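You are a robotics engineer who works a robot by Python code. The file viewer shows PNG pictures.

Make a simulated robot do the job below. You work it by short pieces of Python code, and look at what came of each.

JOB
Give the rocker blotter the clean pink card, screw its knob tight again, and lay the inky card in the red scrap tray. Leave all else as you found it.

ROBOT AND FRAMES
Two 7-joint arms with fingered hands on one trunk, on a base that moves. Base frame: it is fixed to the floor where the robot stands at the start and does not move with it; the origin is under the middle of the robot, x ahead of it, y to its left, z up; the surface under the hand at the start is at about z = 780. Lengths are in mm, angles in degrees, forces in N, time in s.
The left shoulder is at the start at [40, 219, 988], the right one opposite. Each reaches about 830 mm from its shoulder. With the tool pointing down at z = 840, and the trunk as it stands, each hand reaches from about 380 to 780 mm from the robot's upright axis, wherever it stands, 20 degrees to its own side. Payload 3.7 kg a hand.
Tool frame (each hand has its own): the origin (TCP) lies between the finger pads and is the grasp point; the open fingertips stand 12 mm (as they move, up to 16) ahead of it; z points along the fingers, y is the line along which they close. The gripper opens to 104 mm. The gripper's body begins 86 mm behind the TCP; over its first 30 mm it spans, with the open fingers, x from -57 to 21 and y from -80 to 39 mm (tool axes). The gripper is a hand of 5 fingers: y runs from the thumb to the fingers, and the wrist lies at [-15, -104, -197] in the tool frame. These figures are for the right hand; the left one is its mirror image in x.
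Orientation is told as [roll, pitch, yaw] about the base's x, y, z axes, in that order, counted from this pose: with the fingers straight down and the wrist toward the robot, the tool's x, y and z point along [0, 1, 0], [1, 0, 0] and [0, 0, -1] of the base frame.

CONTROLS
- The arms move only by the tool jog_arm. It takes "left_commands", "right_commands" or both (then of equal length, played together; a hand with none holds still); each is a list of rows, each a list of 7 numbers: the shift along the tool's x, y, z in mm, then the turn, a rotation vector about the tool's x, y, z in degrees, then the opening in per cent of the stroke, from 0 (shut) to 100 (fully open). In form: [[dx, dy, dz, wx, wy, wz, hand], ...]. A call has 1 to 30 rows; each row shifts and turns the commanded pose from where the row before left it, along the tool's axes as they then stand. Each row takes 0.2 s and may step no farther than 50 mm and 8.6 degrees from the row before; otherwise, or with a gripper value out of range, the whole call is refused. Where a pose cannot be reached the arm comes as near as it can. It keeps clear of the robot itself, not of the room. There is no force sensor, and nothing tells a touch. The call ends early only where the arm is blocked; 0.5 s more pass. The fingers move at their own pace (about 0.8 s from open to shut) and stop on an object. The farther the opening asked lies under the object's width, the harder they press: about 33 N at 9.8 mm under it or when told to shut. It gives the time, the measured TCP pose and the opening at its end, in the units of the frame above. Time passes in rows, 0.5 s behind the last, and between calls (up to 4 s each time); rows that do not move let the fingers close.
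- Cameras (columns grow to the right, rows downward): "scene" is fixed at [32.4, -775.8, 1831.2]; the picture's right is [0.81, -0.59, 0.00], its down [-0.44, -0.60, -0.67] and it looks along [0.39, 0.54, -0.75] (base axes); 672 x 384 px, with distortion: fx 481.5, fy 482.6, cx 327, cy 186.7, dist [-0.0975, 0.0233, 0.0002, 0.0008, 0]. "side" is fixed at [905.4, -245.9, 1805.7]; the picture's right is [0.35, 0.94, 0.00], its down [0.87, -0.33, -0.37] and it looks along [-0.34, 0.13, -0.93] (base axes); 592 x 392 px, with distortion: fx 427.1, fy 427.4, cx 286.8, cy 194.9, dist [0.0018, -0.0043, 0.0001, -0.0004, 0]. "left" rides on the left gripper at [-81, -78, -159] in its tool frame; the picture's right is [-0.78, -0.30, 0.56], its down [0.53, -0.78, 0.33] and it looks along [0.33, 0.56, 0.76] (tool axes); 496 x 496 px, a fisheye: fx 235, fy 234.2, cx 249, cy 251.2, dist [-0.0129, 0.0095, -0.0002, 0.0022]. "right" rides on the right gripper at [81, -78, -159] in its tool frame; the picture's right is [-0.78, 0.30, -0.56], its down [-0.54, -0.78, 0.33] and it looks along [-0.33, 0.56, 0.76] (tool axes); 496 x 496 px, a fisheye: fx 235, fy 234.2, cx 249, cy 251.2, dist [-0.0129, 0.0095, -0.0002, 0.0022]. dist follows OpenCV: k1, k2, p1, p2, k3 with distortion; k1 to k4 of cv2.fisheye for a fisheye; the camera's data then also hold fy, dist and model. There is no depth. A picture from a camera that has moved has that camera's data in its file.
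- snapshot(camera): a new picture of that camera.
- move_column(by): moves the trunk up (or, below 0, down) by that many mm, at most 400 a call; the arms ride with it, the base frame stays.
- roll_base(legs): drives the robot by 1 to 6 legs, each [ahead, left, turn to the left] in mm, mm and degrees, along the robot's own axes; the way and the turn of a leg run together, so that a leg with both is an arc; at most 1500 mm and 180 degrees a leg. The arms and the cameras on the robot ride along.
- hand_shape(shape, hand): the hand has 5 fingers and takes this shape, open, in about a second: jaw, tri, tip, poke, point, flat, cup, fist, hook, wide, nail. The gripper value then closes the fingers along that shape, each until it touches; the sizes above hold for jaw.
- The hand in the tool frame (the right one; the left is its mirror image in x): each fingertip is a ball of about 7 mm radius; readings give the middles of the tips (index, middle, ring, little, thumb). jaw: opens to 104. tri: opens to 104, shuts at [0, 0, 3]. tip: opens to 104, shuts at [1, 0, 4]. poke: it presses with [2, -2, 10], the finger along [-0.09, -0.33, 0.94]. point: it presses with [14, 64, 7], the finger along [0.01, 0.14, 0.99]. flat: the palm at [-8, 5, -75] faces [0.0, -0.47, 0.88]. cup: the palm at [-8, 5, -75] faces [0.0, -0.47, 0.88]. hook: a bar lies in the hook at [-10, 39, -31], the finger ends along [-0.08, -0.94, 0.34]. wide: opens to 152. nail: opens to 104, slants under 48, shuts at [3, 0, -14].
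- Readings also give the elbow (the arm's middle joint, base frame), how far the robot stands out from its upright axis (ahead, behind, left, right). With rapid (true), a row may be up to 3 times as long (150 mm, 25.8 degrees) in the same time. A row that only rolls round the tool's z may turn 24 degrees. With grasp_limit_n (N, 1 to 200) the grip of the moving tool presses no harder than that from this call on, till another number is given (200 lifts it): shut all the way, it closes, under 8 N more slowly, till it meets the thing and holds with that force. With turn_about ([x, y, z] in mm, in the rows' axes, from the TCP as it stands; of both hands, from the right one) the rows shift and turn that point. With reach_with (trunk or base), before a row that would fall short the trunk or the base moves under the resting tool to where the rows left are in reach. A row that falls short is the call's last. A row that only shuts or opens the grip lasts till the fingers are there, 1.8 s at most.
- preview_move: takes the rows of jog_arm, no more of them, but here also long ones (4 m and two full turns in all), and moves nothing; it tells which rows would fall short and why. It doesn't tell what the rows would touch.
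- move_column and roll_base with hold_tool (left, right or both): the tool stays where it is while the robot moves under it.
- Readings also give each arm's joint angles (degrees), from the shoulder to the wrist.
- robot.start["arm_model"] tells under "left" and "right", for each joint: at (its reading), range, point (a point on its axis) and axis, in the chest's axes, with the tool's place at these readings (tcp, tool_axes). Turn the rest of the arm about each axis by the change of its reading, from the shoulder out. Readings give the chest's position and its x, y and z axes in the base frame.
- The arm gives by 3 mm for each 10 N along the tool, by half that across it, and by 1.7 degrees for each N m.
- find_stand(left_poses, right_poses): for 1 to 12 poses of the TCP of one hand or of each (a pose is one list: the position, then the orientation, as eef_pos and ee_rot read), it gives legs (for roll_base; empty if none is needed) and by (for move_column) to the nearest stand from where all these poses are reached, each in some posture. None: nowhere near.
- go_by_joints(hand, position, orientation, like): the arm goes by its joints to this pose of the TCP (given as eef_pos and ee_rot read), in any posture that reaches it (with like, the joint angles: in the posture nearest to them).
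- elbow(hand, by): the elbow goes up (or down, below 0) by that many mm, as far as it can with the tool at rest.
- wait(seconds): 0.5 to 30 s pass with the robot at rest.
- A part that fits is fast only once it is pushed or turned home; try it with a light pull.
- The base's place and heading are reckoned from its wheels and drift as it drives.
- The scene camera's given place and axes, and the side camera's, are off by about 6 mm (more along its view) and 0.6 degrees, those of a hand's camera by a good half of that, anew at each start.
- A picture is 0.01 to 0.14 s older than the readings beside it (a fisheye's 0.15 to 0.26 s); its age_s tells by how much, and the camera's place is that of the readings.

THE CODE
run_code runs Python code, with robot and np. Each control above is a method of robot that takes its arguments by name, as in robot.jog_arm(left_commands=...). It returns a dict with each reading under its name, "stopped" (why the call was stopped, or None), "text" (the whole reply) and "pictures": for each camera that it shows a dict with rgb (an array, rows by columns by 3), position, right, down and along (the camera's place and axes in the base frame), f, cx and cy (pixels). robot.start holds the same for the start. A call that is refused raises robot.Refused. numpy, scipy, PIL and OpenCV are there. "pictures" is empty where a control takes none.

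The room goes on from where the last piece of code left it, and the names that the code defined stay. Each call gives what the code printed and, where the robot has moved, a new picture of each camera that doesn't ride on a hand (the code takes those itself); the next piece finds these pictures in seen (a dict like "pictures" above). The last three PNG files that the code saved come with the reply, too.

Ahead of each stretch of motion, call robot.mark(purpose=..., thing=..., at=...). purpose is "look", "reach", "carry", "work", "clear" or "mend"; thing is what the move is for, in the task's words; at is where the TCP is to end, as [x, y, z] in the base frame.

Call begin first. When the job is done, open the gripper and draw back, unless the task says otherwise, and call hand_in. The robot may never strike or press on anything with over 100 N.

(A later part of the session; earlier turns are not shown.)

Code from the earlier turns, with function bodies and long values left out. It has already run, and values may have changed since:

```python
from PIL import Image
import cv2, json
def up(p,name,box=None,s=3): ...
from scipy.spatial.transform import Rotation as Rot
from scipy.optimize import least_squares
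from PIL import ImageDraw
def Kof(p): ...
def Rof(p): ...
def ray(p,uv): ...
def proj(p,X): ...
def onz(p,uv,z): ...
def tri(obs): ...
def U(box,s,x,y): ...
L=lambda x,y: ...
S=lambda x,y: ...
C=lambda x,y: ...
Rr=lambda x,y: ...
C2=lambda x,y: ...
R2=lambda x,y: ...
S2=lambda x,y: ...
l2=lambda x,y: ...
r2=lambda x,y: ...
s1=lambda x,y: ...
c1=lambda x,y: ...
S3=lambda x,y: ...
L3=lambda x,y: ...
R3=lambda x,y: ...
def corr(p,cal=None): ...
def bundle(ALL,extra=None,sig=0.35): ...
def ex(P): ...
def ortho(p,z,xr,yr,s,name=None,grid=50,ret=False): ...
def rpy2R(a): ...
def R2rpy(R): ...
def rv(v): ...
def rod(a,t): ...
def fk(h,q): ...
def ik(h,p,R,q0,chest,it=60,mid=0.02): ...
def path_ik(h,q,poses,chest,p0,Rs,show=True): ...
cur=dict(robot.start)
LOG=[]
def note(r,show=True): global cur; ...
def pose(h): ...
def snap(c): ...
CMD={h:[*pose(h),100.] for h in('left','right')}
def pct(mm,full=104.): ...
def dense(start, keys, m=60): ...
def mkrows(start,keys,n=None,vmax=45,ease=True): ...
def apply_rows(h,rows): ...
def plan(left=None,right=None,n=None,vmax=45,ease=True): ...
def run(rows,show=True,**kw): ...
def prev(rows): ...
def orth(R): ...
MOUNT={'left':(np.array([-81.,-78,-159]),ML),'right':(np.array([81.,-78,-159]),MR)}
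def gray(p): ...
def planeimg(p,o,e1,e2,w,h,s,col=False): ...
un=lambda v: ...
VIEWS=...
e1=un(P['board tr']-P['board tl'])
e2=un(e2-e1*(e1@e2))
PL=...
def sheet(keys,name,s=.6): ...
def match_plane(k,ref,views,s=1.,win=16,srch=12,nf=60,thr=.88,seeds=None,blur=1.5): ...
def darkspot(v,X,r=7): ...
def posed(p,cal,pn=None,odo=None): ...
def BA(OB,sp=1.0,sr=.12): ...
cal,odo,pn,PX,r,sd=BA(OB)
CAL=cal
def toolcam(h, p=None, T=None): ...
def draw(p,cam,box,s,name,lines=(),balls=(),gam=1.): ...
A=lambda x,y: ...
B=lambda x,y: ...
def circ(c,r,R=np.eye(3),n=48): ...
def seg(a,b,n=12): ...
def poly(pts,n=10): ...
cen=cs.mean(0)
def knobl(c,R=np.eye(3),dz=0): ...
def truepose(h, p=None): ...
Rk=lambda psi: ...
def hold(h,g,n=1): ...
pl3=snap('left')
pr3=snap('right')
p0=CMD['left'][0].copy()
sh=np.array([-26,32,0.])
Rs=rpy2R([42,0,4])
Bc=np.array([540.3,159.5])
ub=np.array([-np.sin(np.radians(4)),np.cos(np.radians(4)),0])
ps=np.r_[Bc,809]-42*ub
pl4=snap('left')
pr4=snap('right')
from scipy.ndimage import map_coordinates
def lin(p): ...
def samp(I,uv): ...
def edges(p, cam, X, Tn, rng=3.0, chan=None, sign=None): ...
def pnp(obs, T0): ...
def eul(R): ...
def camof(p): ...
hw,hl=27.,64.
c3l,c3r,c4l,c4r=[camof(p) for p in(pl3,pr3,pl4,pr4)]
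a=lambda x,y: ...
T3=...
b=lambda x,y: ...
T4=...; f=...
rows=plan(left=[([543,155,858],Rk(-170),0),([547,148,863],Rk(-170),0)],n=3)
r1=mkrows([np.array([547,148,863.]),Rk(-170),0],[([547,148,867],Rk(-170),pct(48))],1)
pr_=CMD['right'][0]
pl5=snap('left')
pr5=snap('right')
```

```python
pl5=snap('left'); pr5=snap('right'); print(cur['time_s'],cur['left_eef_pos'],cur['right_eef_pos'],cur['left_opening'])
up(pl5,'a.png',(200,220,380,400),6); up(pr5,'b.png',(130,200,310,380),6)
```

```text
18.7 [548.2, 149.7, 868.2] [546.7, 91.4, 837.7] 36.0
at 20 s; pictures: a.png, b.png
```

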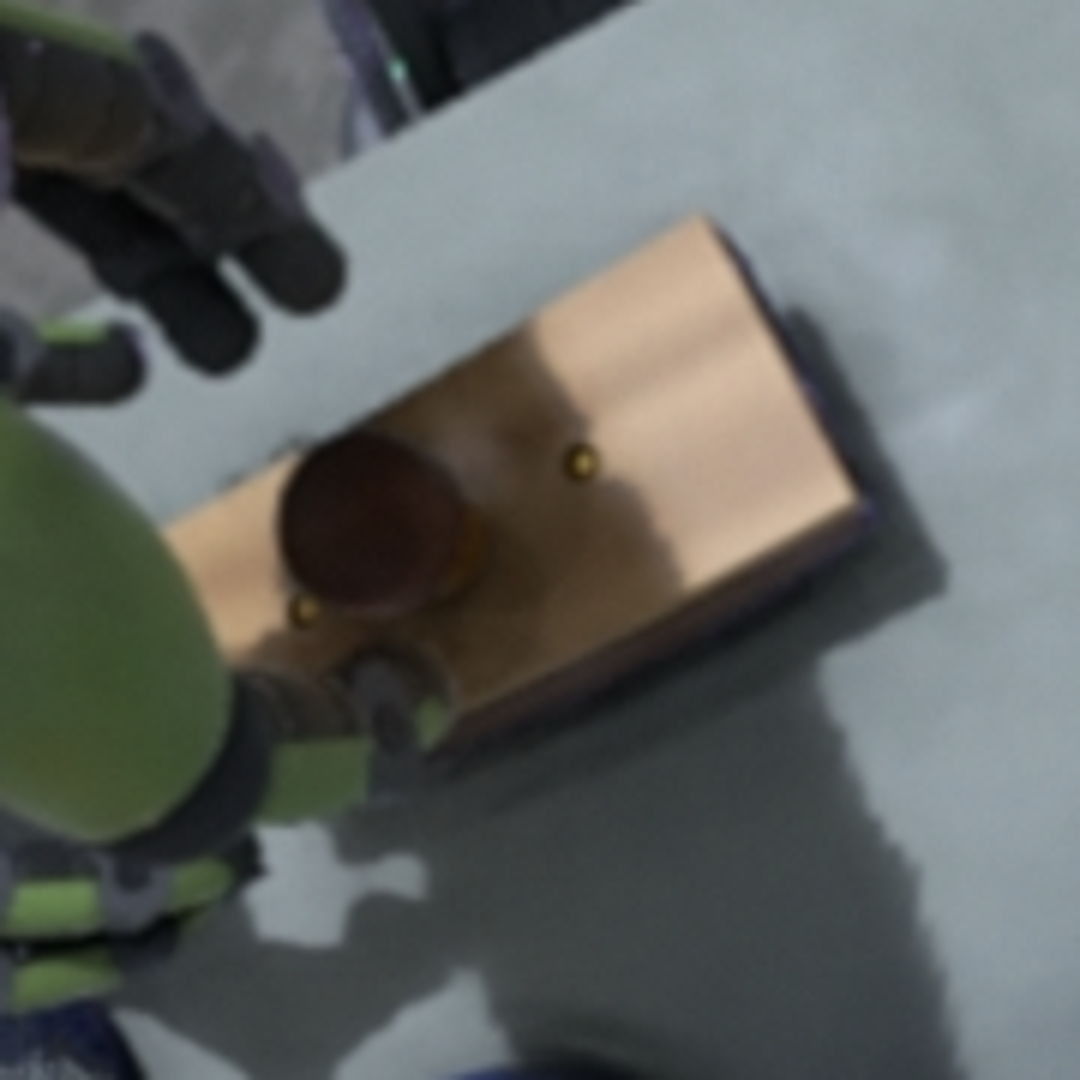

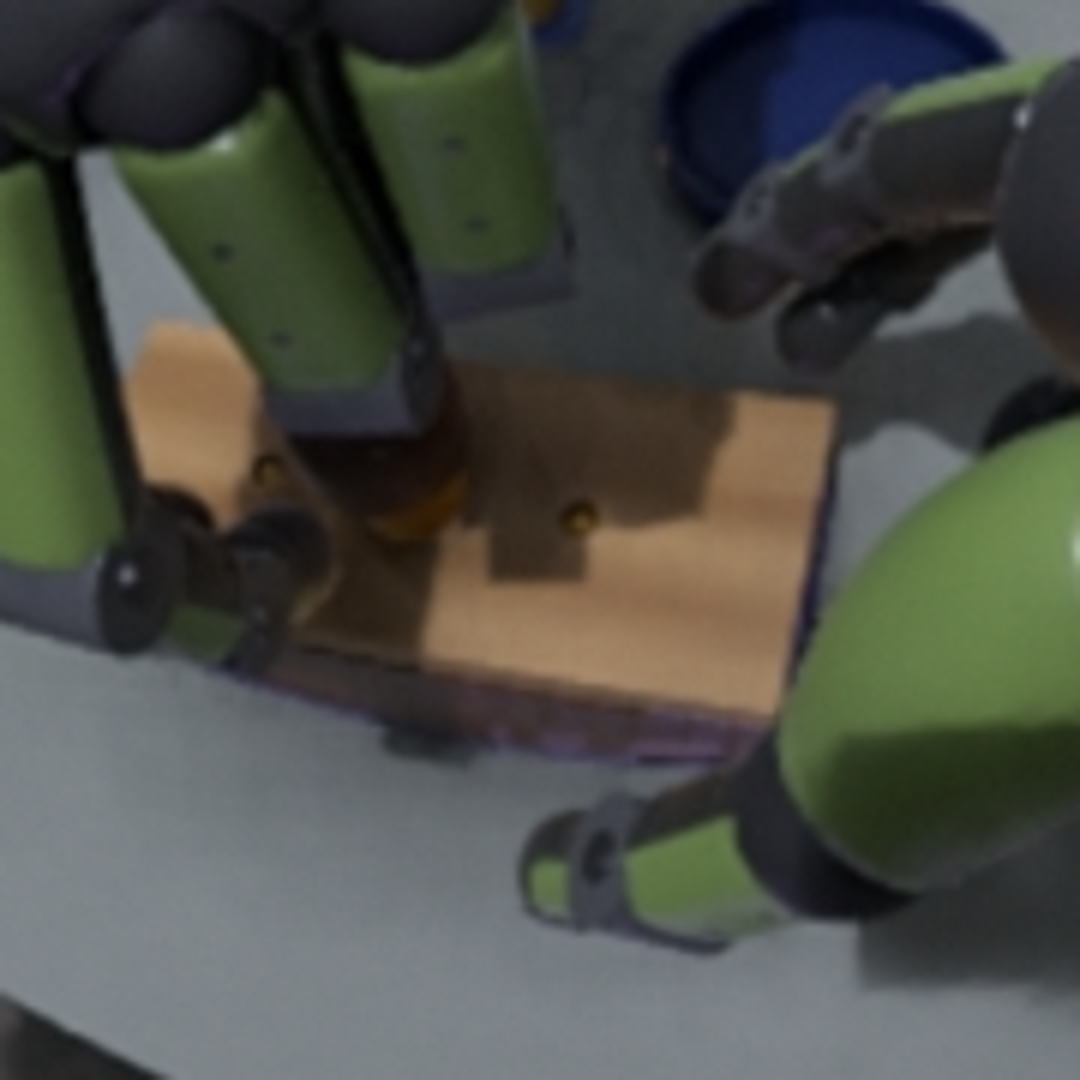

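```python
c5l,c5r=camof(pl5),camof(pr5); print(pl5['T'][0],pr5['T'][0])
b=lambda x,y:U((130,200),6,x,y)
T5,f=pnp([(c5l,[-hw,hl,0],a(703,209)),(c5l,[hw,hl,0],a(860,497)),(c5l,[0,28,0],a(581,462)),(c5l,[0,-28,0],a(305,610)),(c5r,[hw,-hl,0],b(838,402)),(c5r,[hw,hl,0],b(156,321)),(c5r,[0,-28,0],b(579,518)),(c5r,[0,28,0],b(268,473))],(cen+sh,rv([0,0,4])))
print(T5[0],eul(T5[1]),f)
ims=[draw(pl5,c5l,(235,275,295,335),10,None,lines=[circ(T5[0]+T5[1]@[0,0,z],r,T5[1]) for z,r in[(0,9),(14,13.5),(27,13)]],gam=.45),
draw(pl3,c3l,(225,270,285,330),10,None,lines=[circ(T3[0]+T3[1]@[0,0,z],r,T3[1]) for z,r in[(0,9),(14,13.5),(27,13)]],balls=[(pl3['T'][0]+pl3['T'][1]@c,r) for c,r in[([-8.7,14.1,4.3],6.3),([9,14.5,4.6],6.3),([0,-19.8,3.6],7.7)]],gam=.45)]
Image.fromarray(np.hstack([np.array(i) for i in ims])).save('a.png')
im1=planeimg(VIEWS['r1'],PL['b1'][0]+60*e1+195*e2,e1,e2,50,70,12,True); im2=planeimg(VIEWS['r0'],PL['b1'][0]+115*e1+160*e2,e1,e2,50,70,12,True)
Image.fromarray((255*(np.hstack([im1,im2])/255)**.6).astype(np.uint8)).save('b.png')
draw(VIEWS['r1'],corr(VIEWS['r1']),(0,140,50,200),16,'c.png',gam=.6)
print(VIEWS['r1']['position'])
```

```text
[547.5 150.  868.2] [547.9  92.7 838.1]
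[549.3 144.7 823.2] [-0.2 -0.1  9.8] [-0.1  0.1 -1.   0.3  0.2 -0.   0.3  0.1 -0.8 -0.1  0.2  0.3 -0.1  0.1 -0.2 -0.4]
[ 472.7 -129.8 1131.5]
at 20 s; pictures: a.png, b.png, c.png
```

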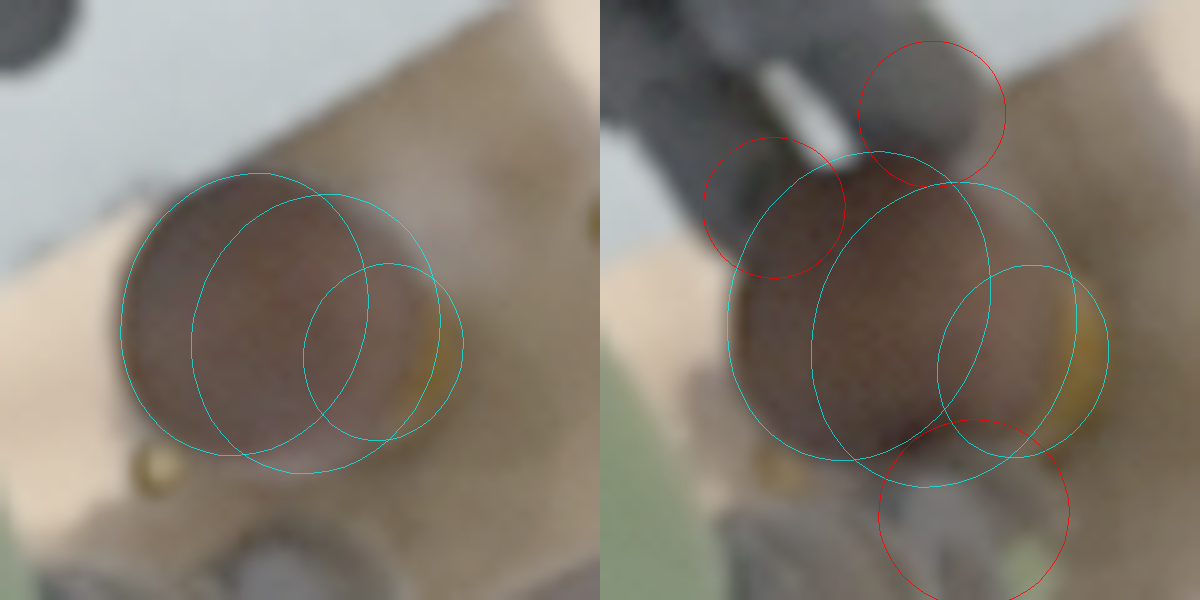

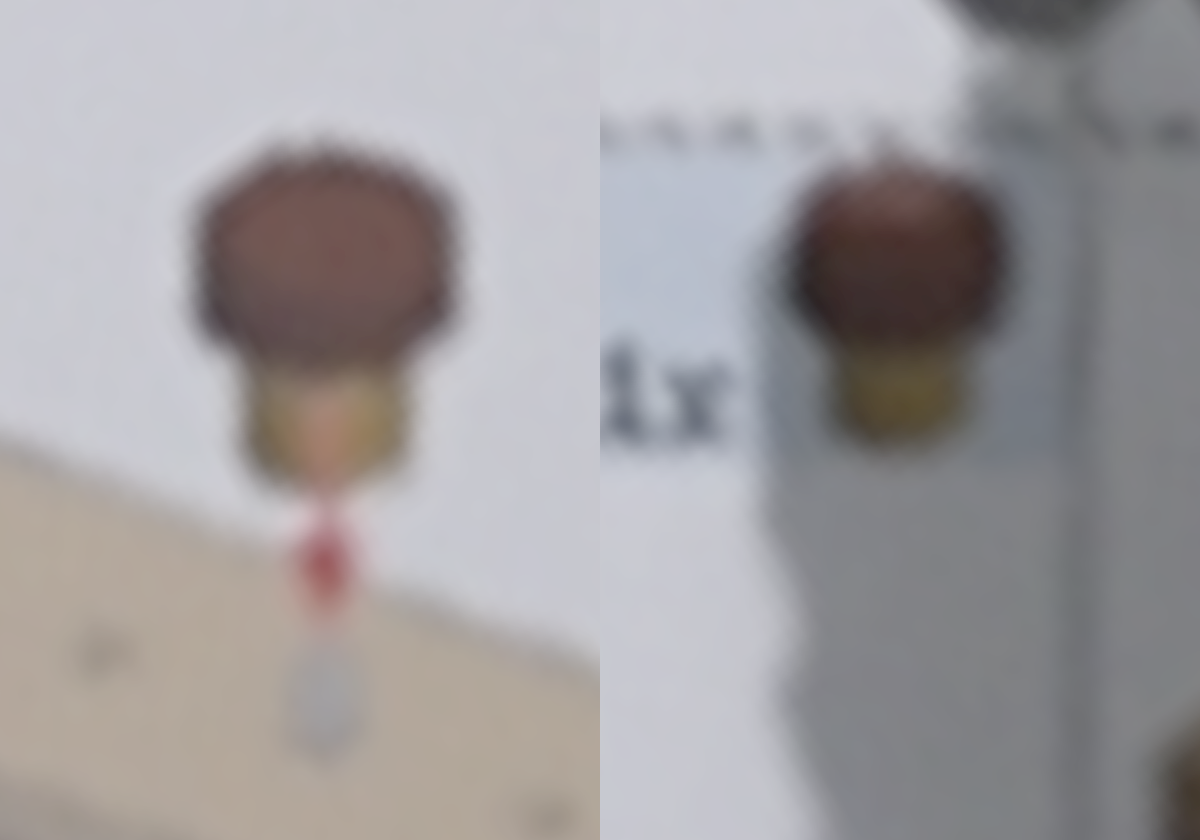

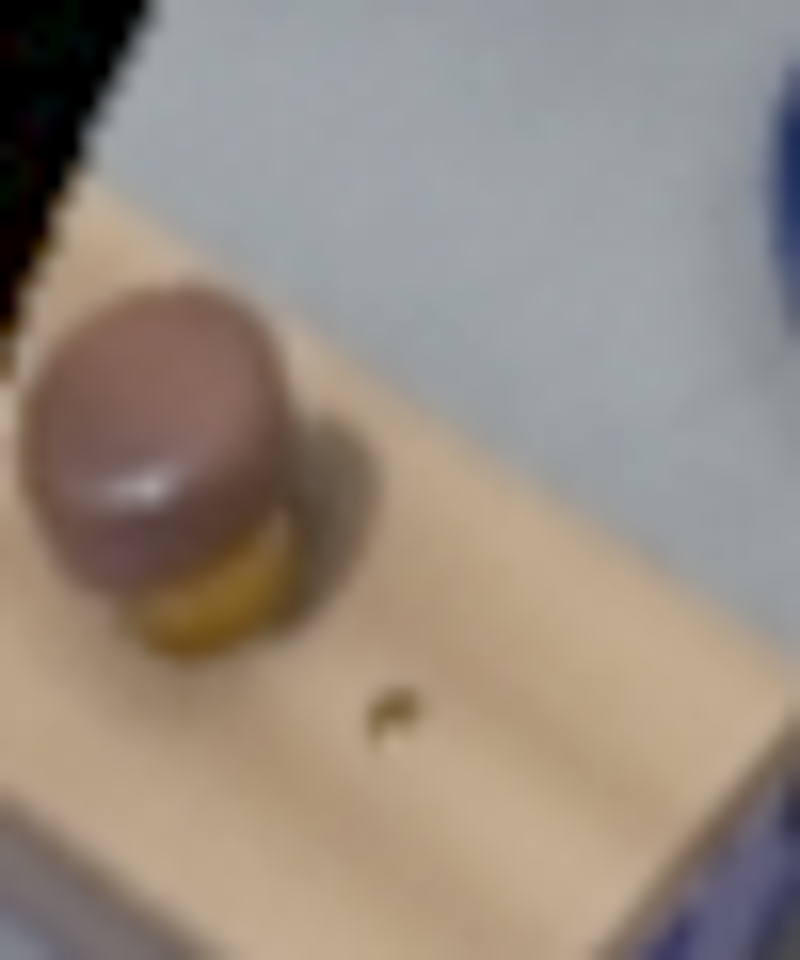

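```python
CMD['right'][0]=CMD['right'][0]+[-2.5,-.2,.4]; CMD['left'][0]=CMD['left'][0]+[.4,1,.9]
Rs=rpy2R([42,0,4]); ps=np.array([550.,104,809])
rows=plan(right=[(ps-Rs[:,2]*22+[2,0,0],Rs,pct(86)),(ps,Rs,pct(80))],vmax=15)
rows['right']+=hold('right',0)
robot.mark(purpose='reach',thing='rocker blotter (steady it)',at=[float(x) for x in ps])
r=run(rows,grasp_limit_n=18); print(cur['right_fingertips'])
pl6=snap('left'); pr6=snap('right')
up(pl6,'a.png',(200,220,380,400),6); up(pr6,'b.png',(110,200,290,380),6)
```

```text
t 22.7 stopped: None
  left [548.5, 149.7, 867.7] [0.3, -0.1, -170.1] open 47.4 q [  92.   16.  -89.   75.  127. -104. -106.]
  right [552.4, 104.5, 808.2] [41.8, 0.1, 4.0] open 48.7 q [  45.   42.  -59.  128. -144.   60.  -93.]
  err right [ 2.4  0.5 -0.8] [-0.2  0.1  0. ]
[[9.1, 33.2, 3.9], [-8.5, 34.0, 3.3], [-25.2, -7.8, -59.9], [-35.9, -8.4, -65.6], [0.2, -29.8, 3.4]]
at 23 s; pictures: scene, side, a.png, b.png
```

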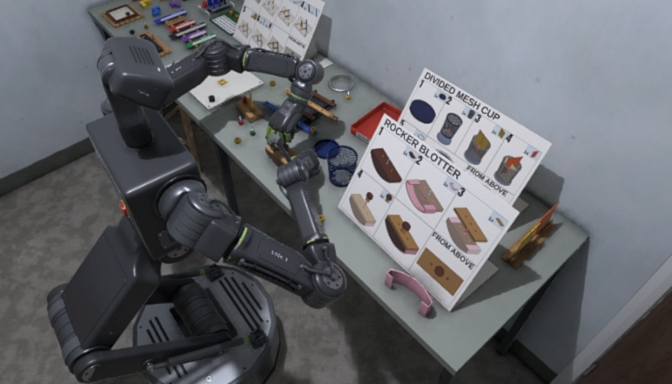

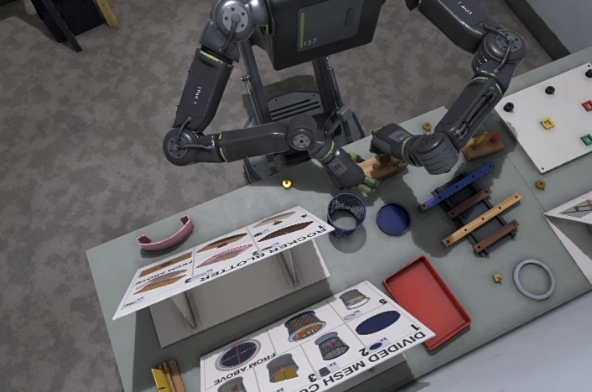

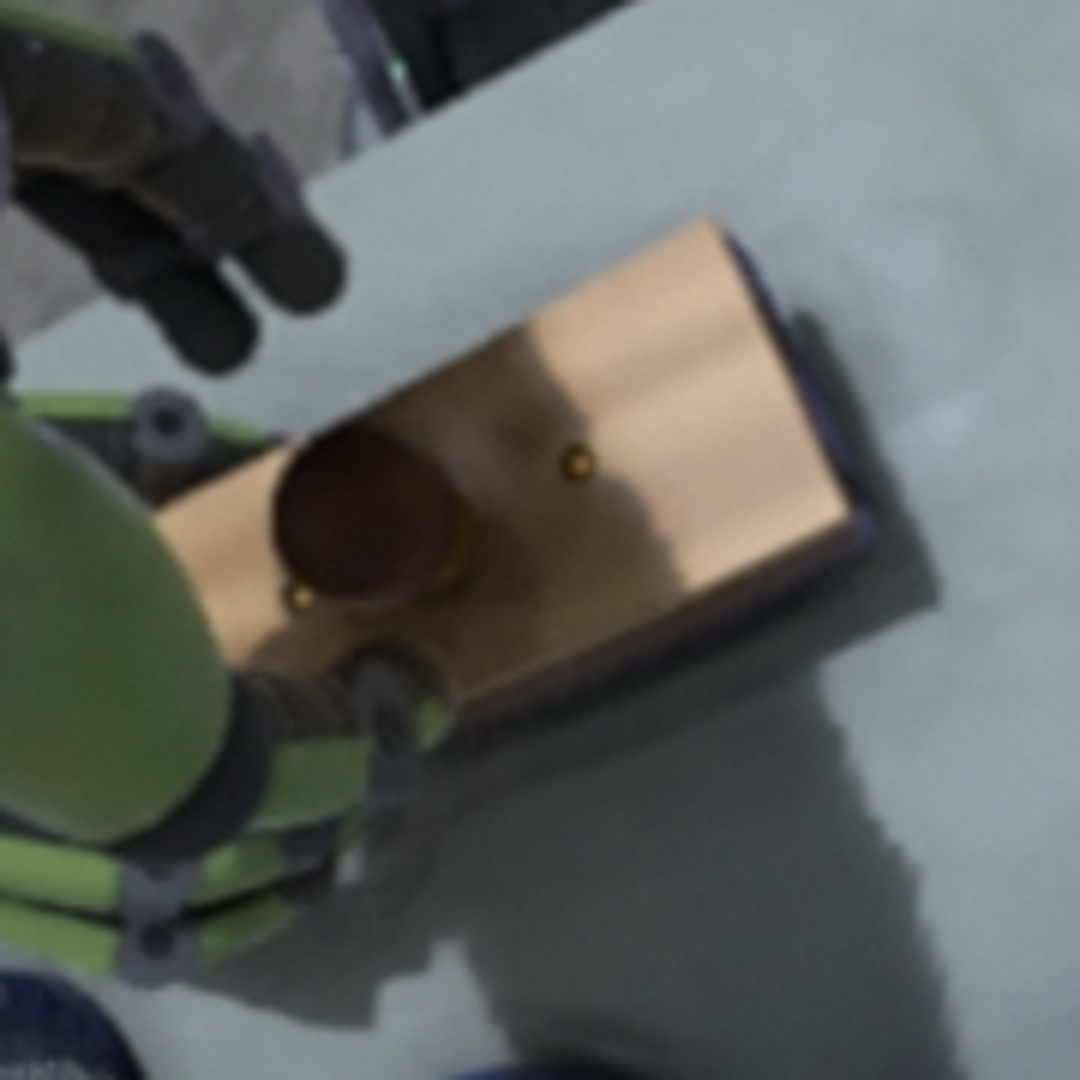

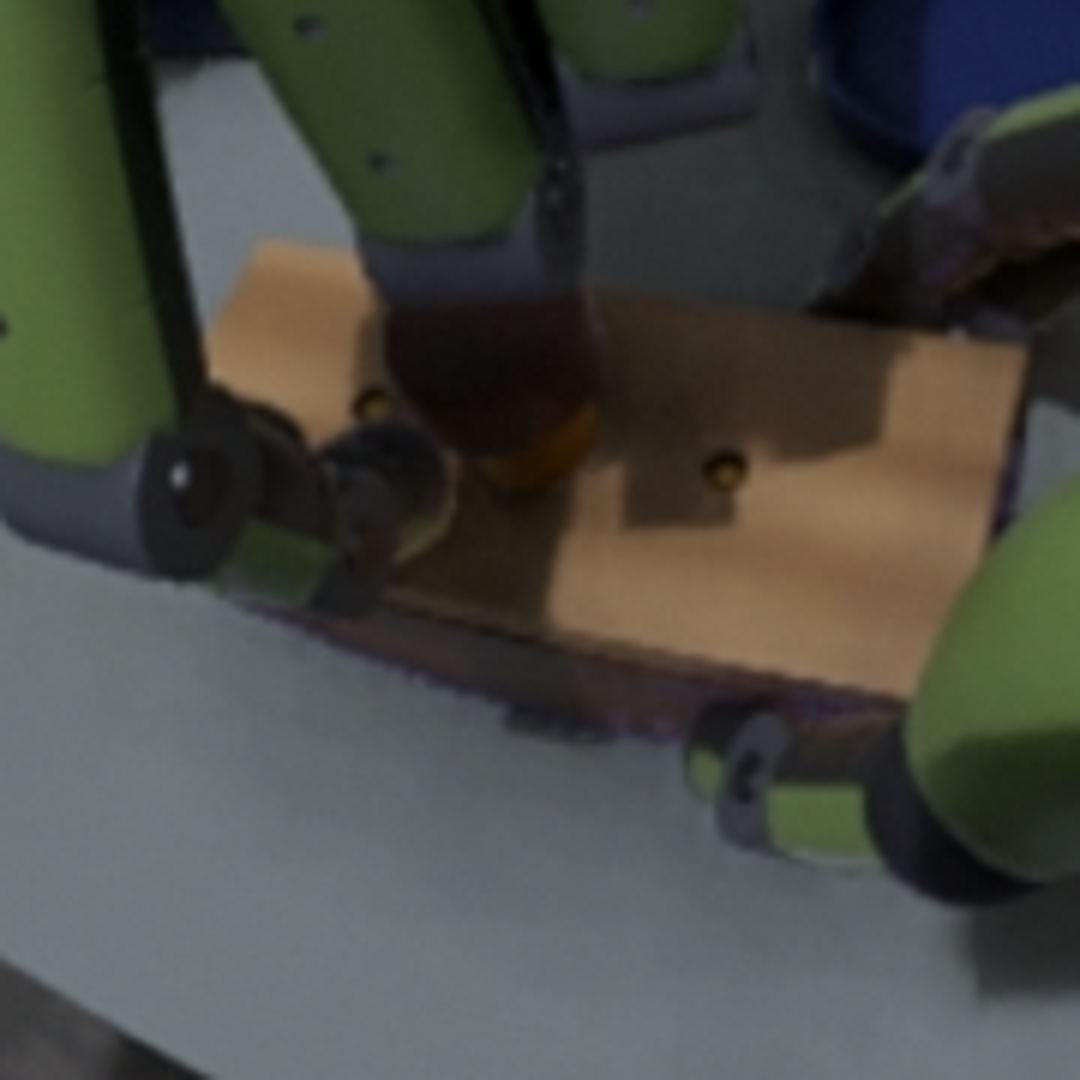

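```python
c6l,c6r=camof(pl6),camof(pr6); print(pl6['T'][0],pr6['T'][0])
b=lambda x,y:U((110,200),6,x,y)
ol=[(c6l,[-hw,hl,0],a(712,213)),(c6l,[hw,hl,0],a(850,514)),(c6l,[0,28,0],a(578,464)),(c6l,[0,-28,0],a(302,597))]
orr=[(c6r,[hw,-hl,0],b(1027,349)),(c6r,[hw,hl,0],b(262,240)),(c6r,[0,-28,0],b(724,470)),(c6r,[0,28,0],b(374,403))]
T6,f=pnp(ol+orr,T5); print(T6[0],eul(T6[1]),f)
kn=T6[0]+T6[1]@[0,0,22]; print('knob',kn,'via left ray',onz(c6l,a(370,520),kn[2]+.5))
print('in left tool',pl6['T'][1].T@(kn-pl6['T'][0]), 'CMD',CMD['left'][0])
def stroke_rows(d,g,off=(0,-.85,0),step=14):
    n=int(np.ceil(abs(d)/step)); v=np.ones(n); 
    if n>3: v[0]=.5; v[-1]=.6
    v=v/v.sum()*d; off=np.array(off,float); rows=[]
    for x in v:
        w=[0,0,-x]; rows.append([*(off-rv(w)@off),*w,g])
    return rows
rows=plan(left=[([548,145,843],Rk(-170),pct(46))],vmax=15)
rows['left']+=[[0,0,0,0,0,-15,40]]*10
prev(rows)
```

```text
[547.6 150.  867.9] [551.1 105.6 808.2]
[548.3 144.8 823.9] [0.  0.7 7. ] [ 0.1 -0.2  0.3 -0.   0.5 -0.4 -0.2 -0.   0.4 -0.   0.2 -0.2  0.6  0.  -0.3  0.1]
knob [548.6 144.8 845.9] via left ray [549.4 145.5 846.4]
in left tool [ 5.2 -0.1 22.1] CMD [547.4 149.  867.9]
12 rows: every row is in reach
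left fingertips at the last pose, as now bent (base frame): [[575.0, 126.0, 839.0], [581.0, 143.0, 839.0], [551.0, 171.0, 898.0], [553.0, 182.0, 905.0], [519.0, 156.0, 840.0]]
at 23 s; pictures: scene, side
```

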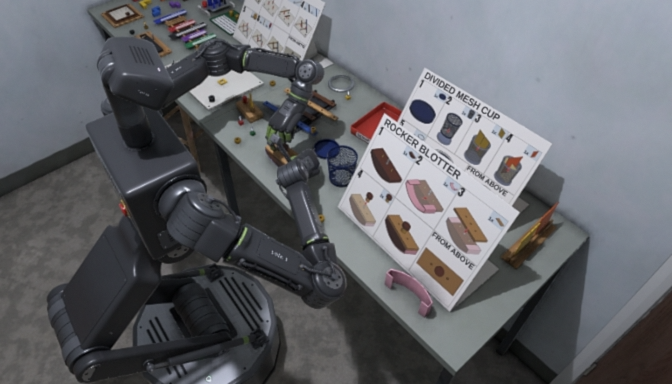

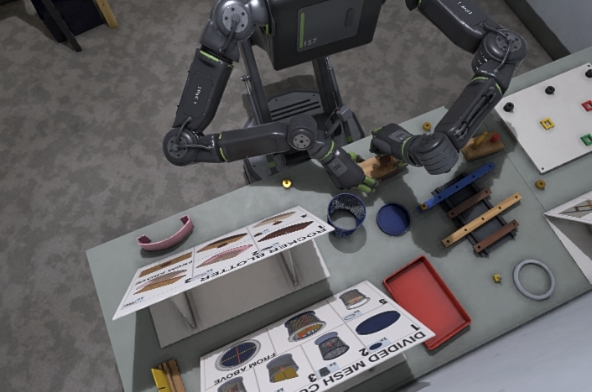

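```python
def sil_support(p,cam,T,r0=13.3,h0=17,h1=26,rng=2.):
    t,R=T; c=R.T@(cam['position']-t); out=[]
    v=un(np.array([0,0,21.])-c); a1=un(np.cross(v,[0,0,1])); a2=np.cross(a1,v)
    ph=np.radians(np.arange(0,360,6)); N=np.cos(ph)[:,None]*a1+np.sin(ph)[:,None]*a2
    N=np.array([un(n-v*.06) for n in N]); Hn=np.array([un([n[0],n[1],0]) for n in N])
    X=Hn*r0+np.c_[0*ph,0*ph,np.where(N[:,2]>0,h1,h0)]
    X=X@R.T+t; Tn=np.cross(N,v)@R.T
    e,n,g=edges(p,cam,X,Tn,rng)
    d=ray(cam,e)@R
    for i in range(len(ph)):
        if g[i]>.03:
            nn=un(N[i]-d[i]*(N[i]@d[i])); out.append((np.degrees(np.arcsin(nn[2])),nn@(c-[0,0,21]),np.degrees(np.arctan2(nn[1],nn[0])),g[i]))
    return np.array(out)
import matplotlib; matplotlib.use('Agg'); import matplotlib.pyplot as plt
T0_=(cen,rv([0,0,3.9])); plt.figure(figsize=(11,8))
for v in['r0','r1','r2','l0','l1','l2']:
    cam=posed(VIEWS[v],CAL,pn[v],odo if v[1]!='0' else None); o=sil_support(VIEWS[v],cam,T0_); plt.scatter(o[:,0],o[:,1],s=o[:,3]*300,label=v)
for p,c,T,l in[(pl5,c5l,T5,'l5'),(pl6,c6l,T6,'l6')]:
    o=sil_support(p,c,T); plt.scatter(o[:,0],o[:,1],s=o[:,3]*300,label=l,marker='x')
th=np.radians(np.arange(-60,61))
plt.plot(np.degrees(th),13.5*np.cos(th)+np.maximum(6*np.sin(th),-4*np.sin(th)),'k'); plt.grid(); plt.legend(); plt.savefig('a.png')
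```

```text
Traceback (most recent call last):
  File "code29", line 15, in <module>
    import matplotlib; matplotlib.use('Agg'); import matplotlib.pyplot as plt
    ^^^^^^^^^^^^^^^^^
ModuleNotFoundError: No module named 'matplotlib'
at 23 s; pictures: none, as the robot has not moved
```

```python
def scatter(sets,xr,yr,name,lines=(),gx=10,gy=1,size=(1100,800)):
    im=Image.new('RGB',size,'white'); d=ImageDraw.Draw(im); f=lambda x,y:((x-xr[0])/(xr[1]-xr[0])*size[0],(yr[1]-y)/(yr[1]-yr[0])*size[1])
    for x in np.arange(np.ceil(xr[0]/gx)*gx,xr[1],gx): d.line([f(x,yr[0]),f(x,yr[1])],fill=(225,)*3); d.text((f(x,0)[0],size[1]-12),f'{x:g}',fill='black')
    for y in np.arange(np.ceil(yr[0]/gy)*gy,yr[1],gy): d.line([f(xr[0],y),f(xr[1],y)],fill=(225,)*3); d.text((0,f(0,y)[1]),f'{y:g}',fill='black')
    cols=['red','green','blue','orange','purple','cyan','brown','magenta','gray','olive']
    for i,s in enumerate(sets):
        for x,y in s: a_,b_=f(x,y); d.ellipse([a_-2,b_-2,a_+2,b_+2],fill=cols[i%10])
    for l in lines: d.line([f(x,y) for x,y in l],fill='black')
    im.save(name)
T0_=(cen+[.3,0,0],rv([0,0,3.9])); sets=[]
for v in['r0','r1','r2','l0','l1','l2']:
    cam=posed(VIEWS[v],CAL,pn[v],odo if v[1]!='0' else None); sets.append(sil_support(VIEWS[v],cam,T0_)[:,:2])
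for p,c,T,l in[(pl5,c5l,T5,'l5'),(pl6,c6l,T6,'l6')]: sets.append(sil_support(p,c,T)[:,:2])
th=np.radians(np.arange(-60,61))
scatter(sets,(-60,60),(8,18),'a.png',[np.c_[np.degrees(th),13.5*np.cos(th)+np.maximum(6*np.sin(th),-4*np.sin(th))]])
```

```text
at 23 s; pictures: a.png
```

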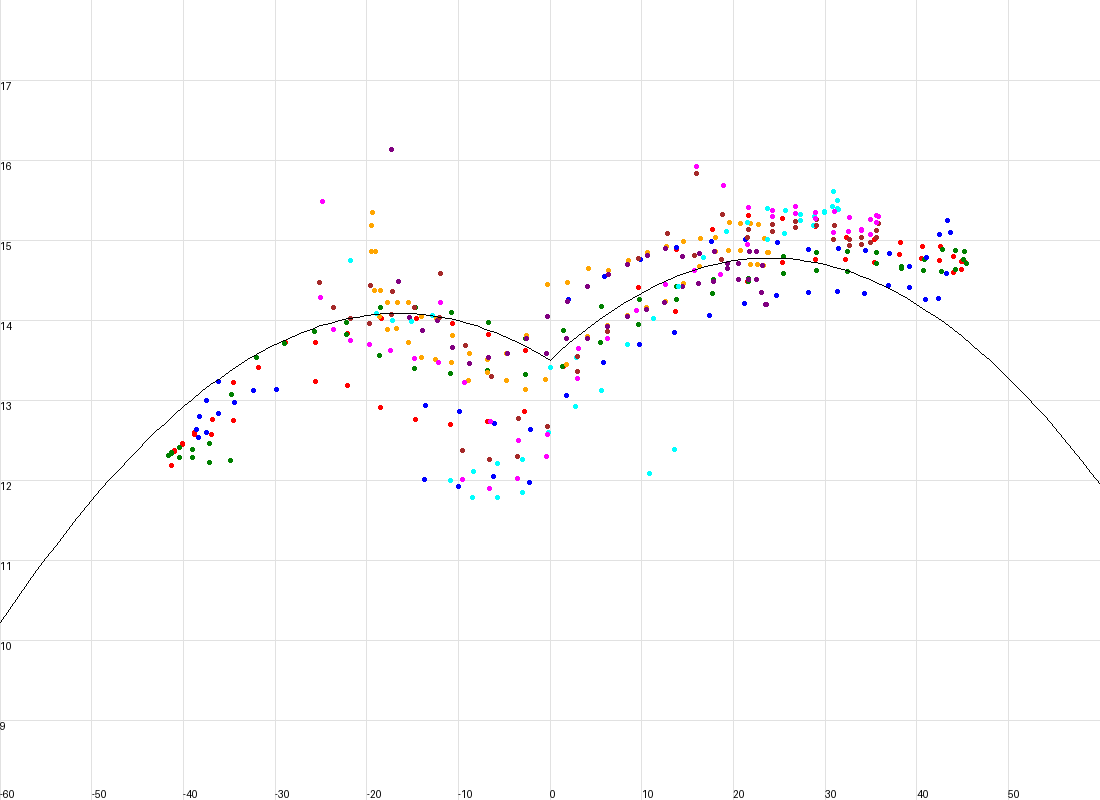

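```python
CMD['left'][0]=(CMD['left'][0]+pl6['T'][0]+pl5['T'][0])/3
kx=np.array([548.9,145.1])
rows=plan(left=[([*kx,862],Rk(-170),pct(46)),([*kx,850.2],Rk(-170),pct(40))],vmax=12)
rows['left']+=hold('left',0)
robot.mark(purpose='reach',thing='blotter knob',at=[549,145,850])
r=run(rows,grasp_limit_n=15); print(cur['left_fingertips'])
pl7=snap('left'); pr7=snap('right')
def roll_rows(d,g,step=15):
    n=int(np.ceil(abs(d)/step)); v=np.ones(n)
    if n>3: v=np.r_[.5,v[1:],.5]
    return [[0,0,0,0,0,float(-x),float(g)] for x in v/v.sum()*d]
robot.mark(purpose='work',thing='loosen the blotter knob',at=[549,145,850])
r=run({'left':roll_rows(35,0,9)}); print(cur['left_fingertips'],cur['right_fingertips'])
pl8=snap('left'); pr8=snap('right')
def pair(ps,box,s,name,gam=.7):
    Image.fromarray(np.hstack([np.array(draw(p,corr(p),box,s,None,gam=gam)) for p in ps])).save(name)
pair([pl7,pl8],(200,220,380,400),4,'a.png'); pair([pr7,pr8],(110,200,290,380),4,'b.png')
```

```text
t 24.8 stopped: None
  left [549.2, 144.1, 849.8] [0.3, -0.1, -170.1] open 19.5 q [  91.   15.  -89.   74.  126. -103. -106.]
  right [552.6, 104.5, 808.2] [41.8, 0.1, 4.0] open 47.9 q [  45.   42.  -59.  128. -144.   60.  -93.]
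  err left [ 0.3 -1.  -0.4] [-0.3  0.  -0.1]
[[-8.9, 16.9, 4.0], [8.7, 16.0, 2.6], [25.2, -7.3, -56.8], [36.0, -7.9, -63.8], [0.1, -18.6, 3.8]]
t 26.3 stopped: None
  left [549.1, 144.1, 850.2] [-0.3, 0.1, -135.3] open 15.5 q [ 91.  26. -90.  86. 127. -82. -78.]
  right [551.0, 105.6, 808.1] [41.9, 0.1, 4.2] open 47.8 q [  45.   42.  -60.  128. -144.   59.  -93.]
  err left [ 0.2 -1.   0. ] [ 0.3  0.1 -0.3]
[[-9.7, 16.7, 5.0], [9.4, 14.0, 3.0], [25.9, -5.0, -64.6], [36.5, -5.2, -69.9], [5.2, -16.0, 2.2]] [[9.1, 33.2, 3.9], [-7.8, 34.3, 3.6], [-25.3, -4.7, -65.1], [-38.0, -4.9, -71.4], [0.2, -29.8, 3.4]]
at 26 s; pictures: scene, side, a.png, b.png
```

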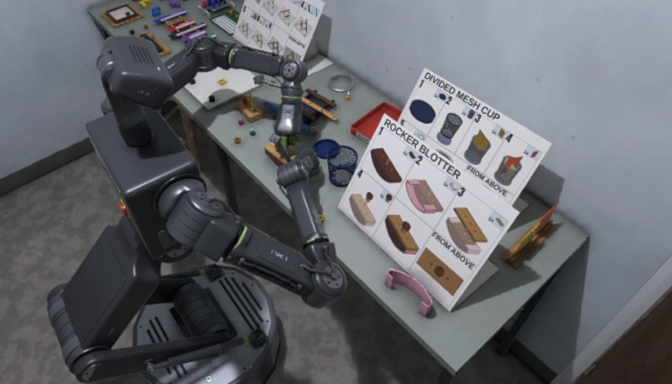

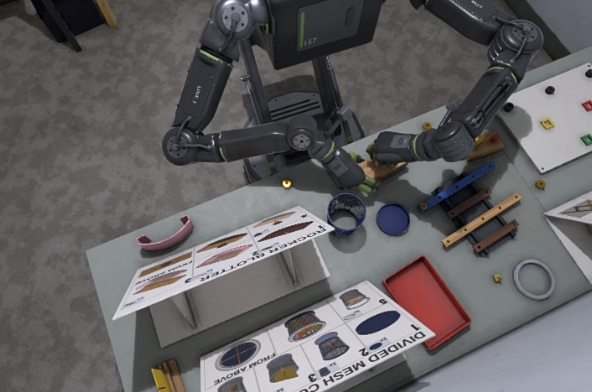

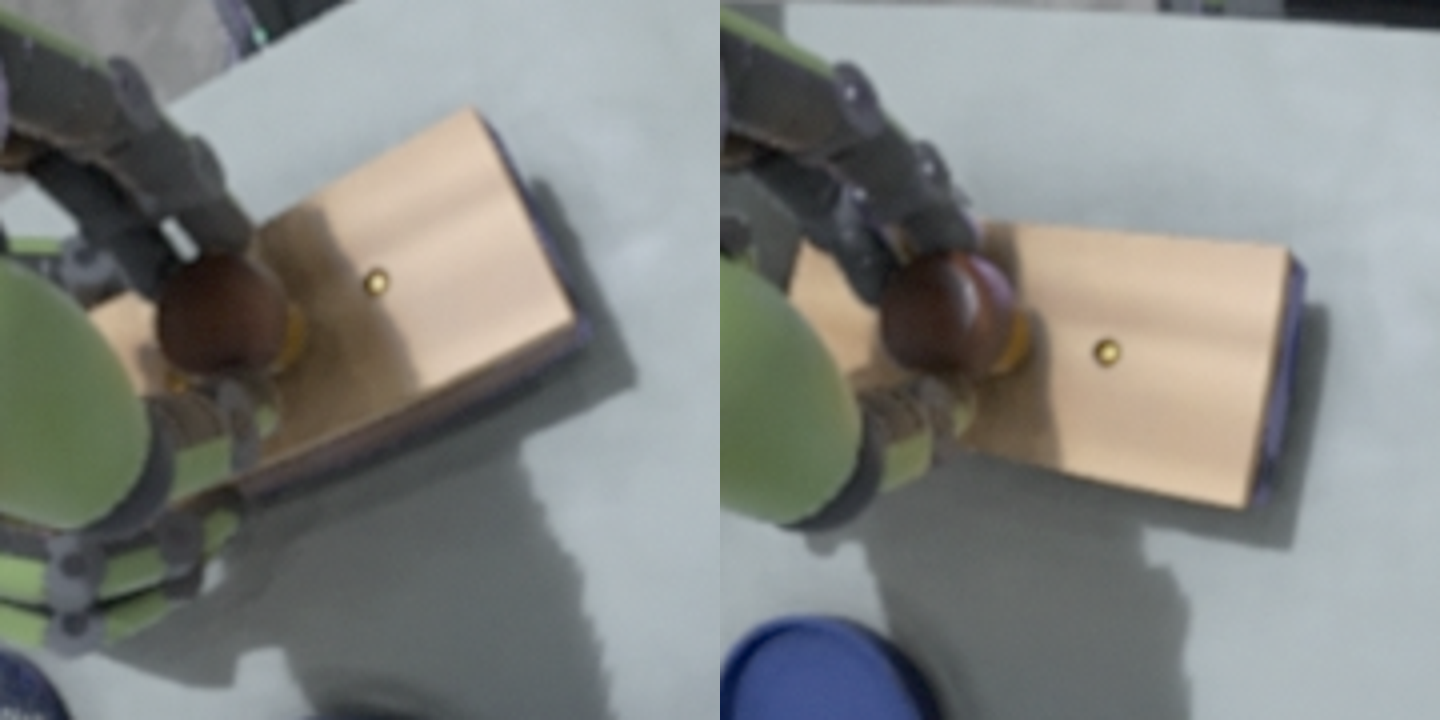

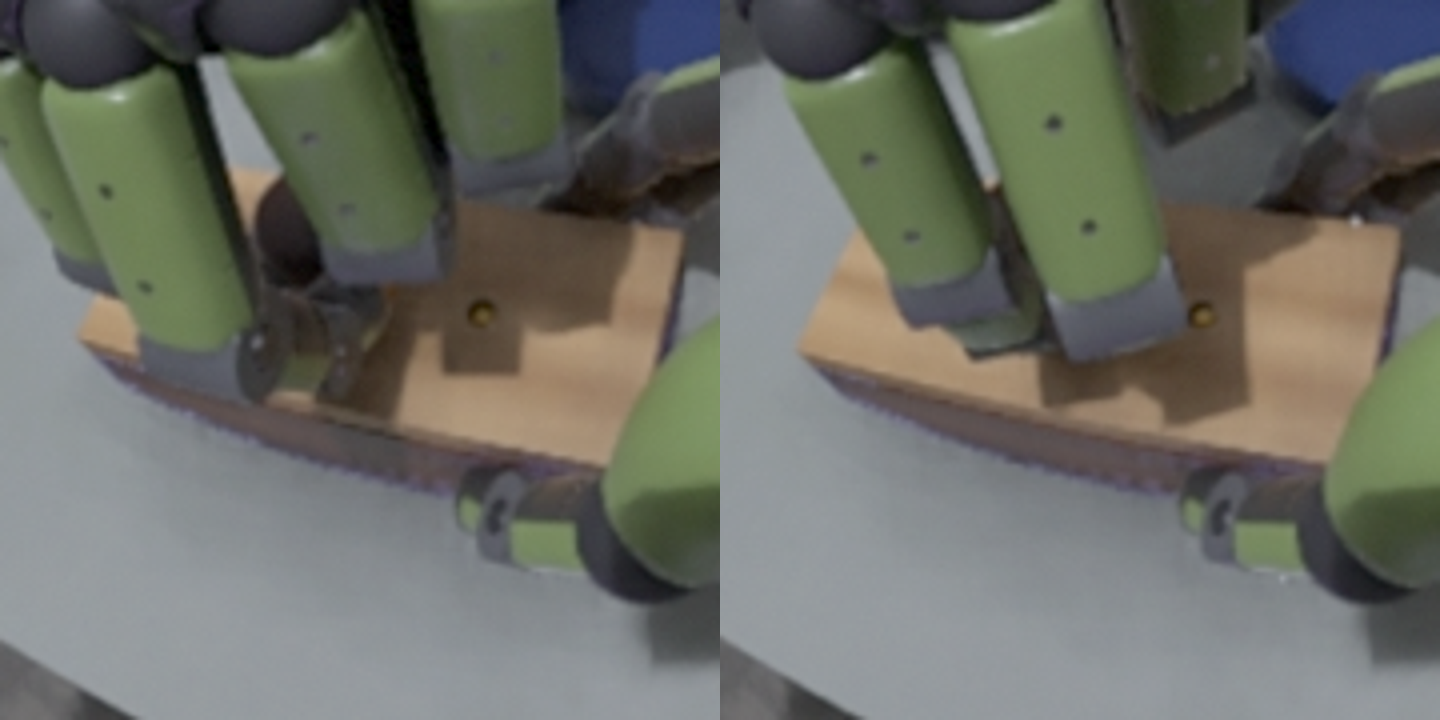

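```python
def avg(c,n=8):
    ps=[snap(c) for _ in range(n)]; p=dict(ps[0]); p['rgb']=np.mean([np.asarray(q['rgb'],float) for q in ps],0)
    p['position']=np.mean([q['position'] for q in ps],0); R=orth(np.mean([Rof(q) for q in ps],0)); p['right'],p['down'],p['along']=R
    p['_d']=(np.std([np.asarray(q['rgb'],float) for q in ps],0).mean(),np.std([q['position'] for q in ps],0)); return p
pl8b=avg('left'); print(pl8b['_d'])
def enh(p,box,s,lo=5,hi=90):
    a_=np.asarray(p['rgb'],np.float32)[box[1]:box[3],box[0]:box[2]]
    a_=np.clip((a_-lo)/(hi-lo),0,1)*255
    return cv2.resize(a_,None,fx=s,fy=s,interpolation=cv2.INTER_CUBIC).clip(0,255).astype(np.uint8)
Image.fromarray(np.hstack([enh(p,(228,272,288,332),8) for p in(pl7,pl8,pl8b)])).save('a.png')
r=robot.preview_move(left_commands=[[0,0,0,0,0,0,0]]); print(r['text'])
```

```text
(np.float64(3.85502769380522), array([0., 0., 0.]))
every row is in reach
left fingertips at the last pose, as now bent (base frame): [[531.0, 140.0, 845.0], [546.0, 128.0, 847.0], [571.0, 130.0, 915.0], [579.0, 122.0, 920.0], [564.0, 152.0, 848.0]]
at 26 s; pictures: scene, side, a.png
```

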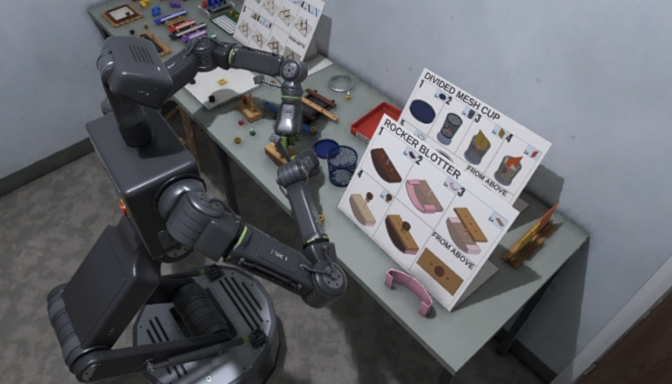

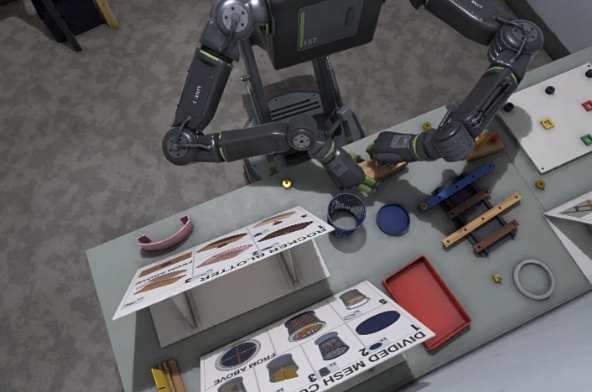

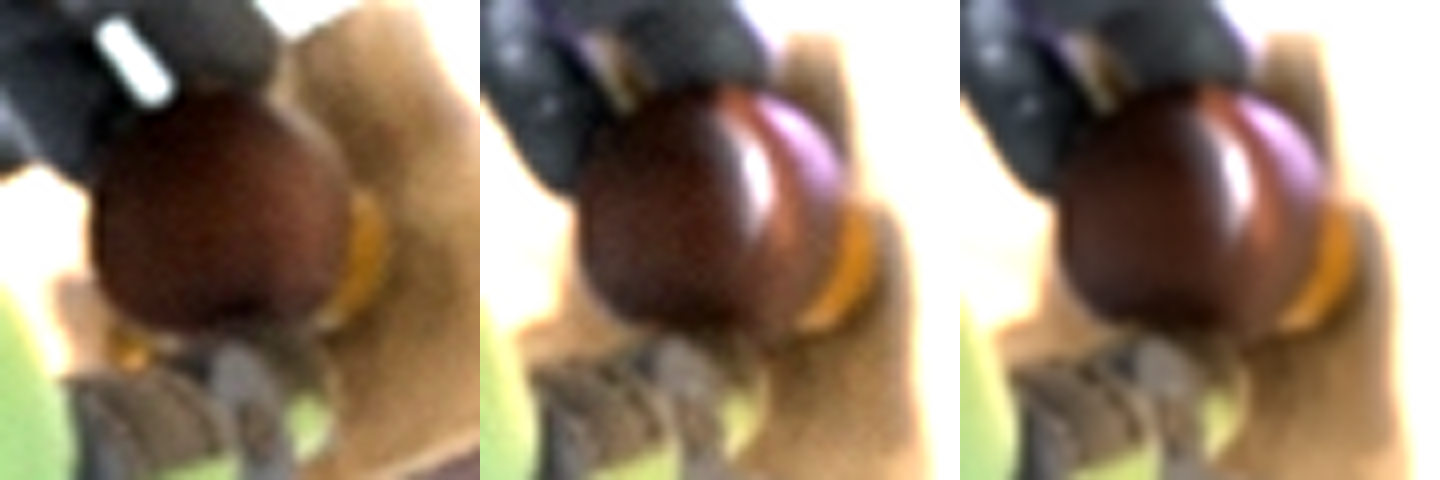

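```python
r=run({'left':roll_rows(45,0,12)},grasp_limit_n=20); print(cur['left_fingertips'],cur['right_fingertips'])
pl9=avg('left',4); pr9=avg('right',4)
pair([pl8b,pl9],(200,220,380,400),4,'a.png'); pair([pr8,pr9],(110,200,290,380),4,'b.png')
```

```text
t 27.7 stopped: None
  left [550.9, 144.5, 851.6] [0.2, -0.1, -89.9] open 8.3 q [ 98.  39. -98. 107. 112. -52. -29.]
  right [550.2, 106.8, 808.3] [41.9, 0.1, 4.5] open 44.6 q [  45.   42.  -60.  128. -143.   59.  -93.]
  err left [ 2.  -0.6  1.4] [-0.1 -0.2  0.1]
[[-7.9, 8.9, 3.1], [9.7, 4.0, -1.2], [24.7, -4.5, -65.4], [36.4, -5.9, -69.5], [-1.9, 1.1, -2.1]] [[10.6, 32.6, 4.5], [-9.2, 27.0, 3.0], [-25.9, -4.0, -65.4], [-38.0, -4.9, -71.4], [0.7, -29.5, 3.2]]
at 28 s; pictures: scene, side, a.png, b.png
```

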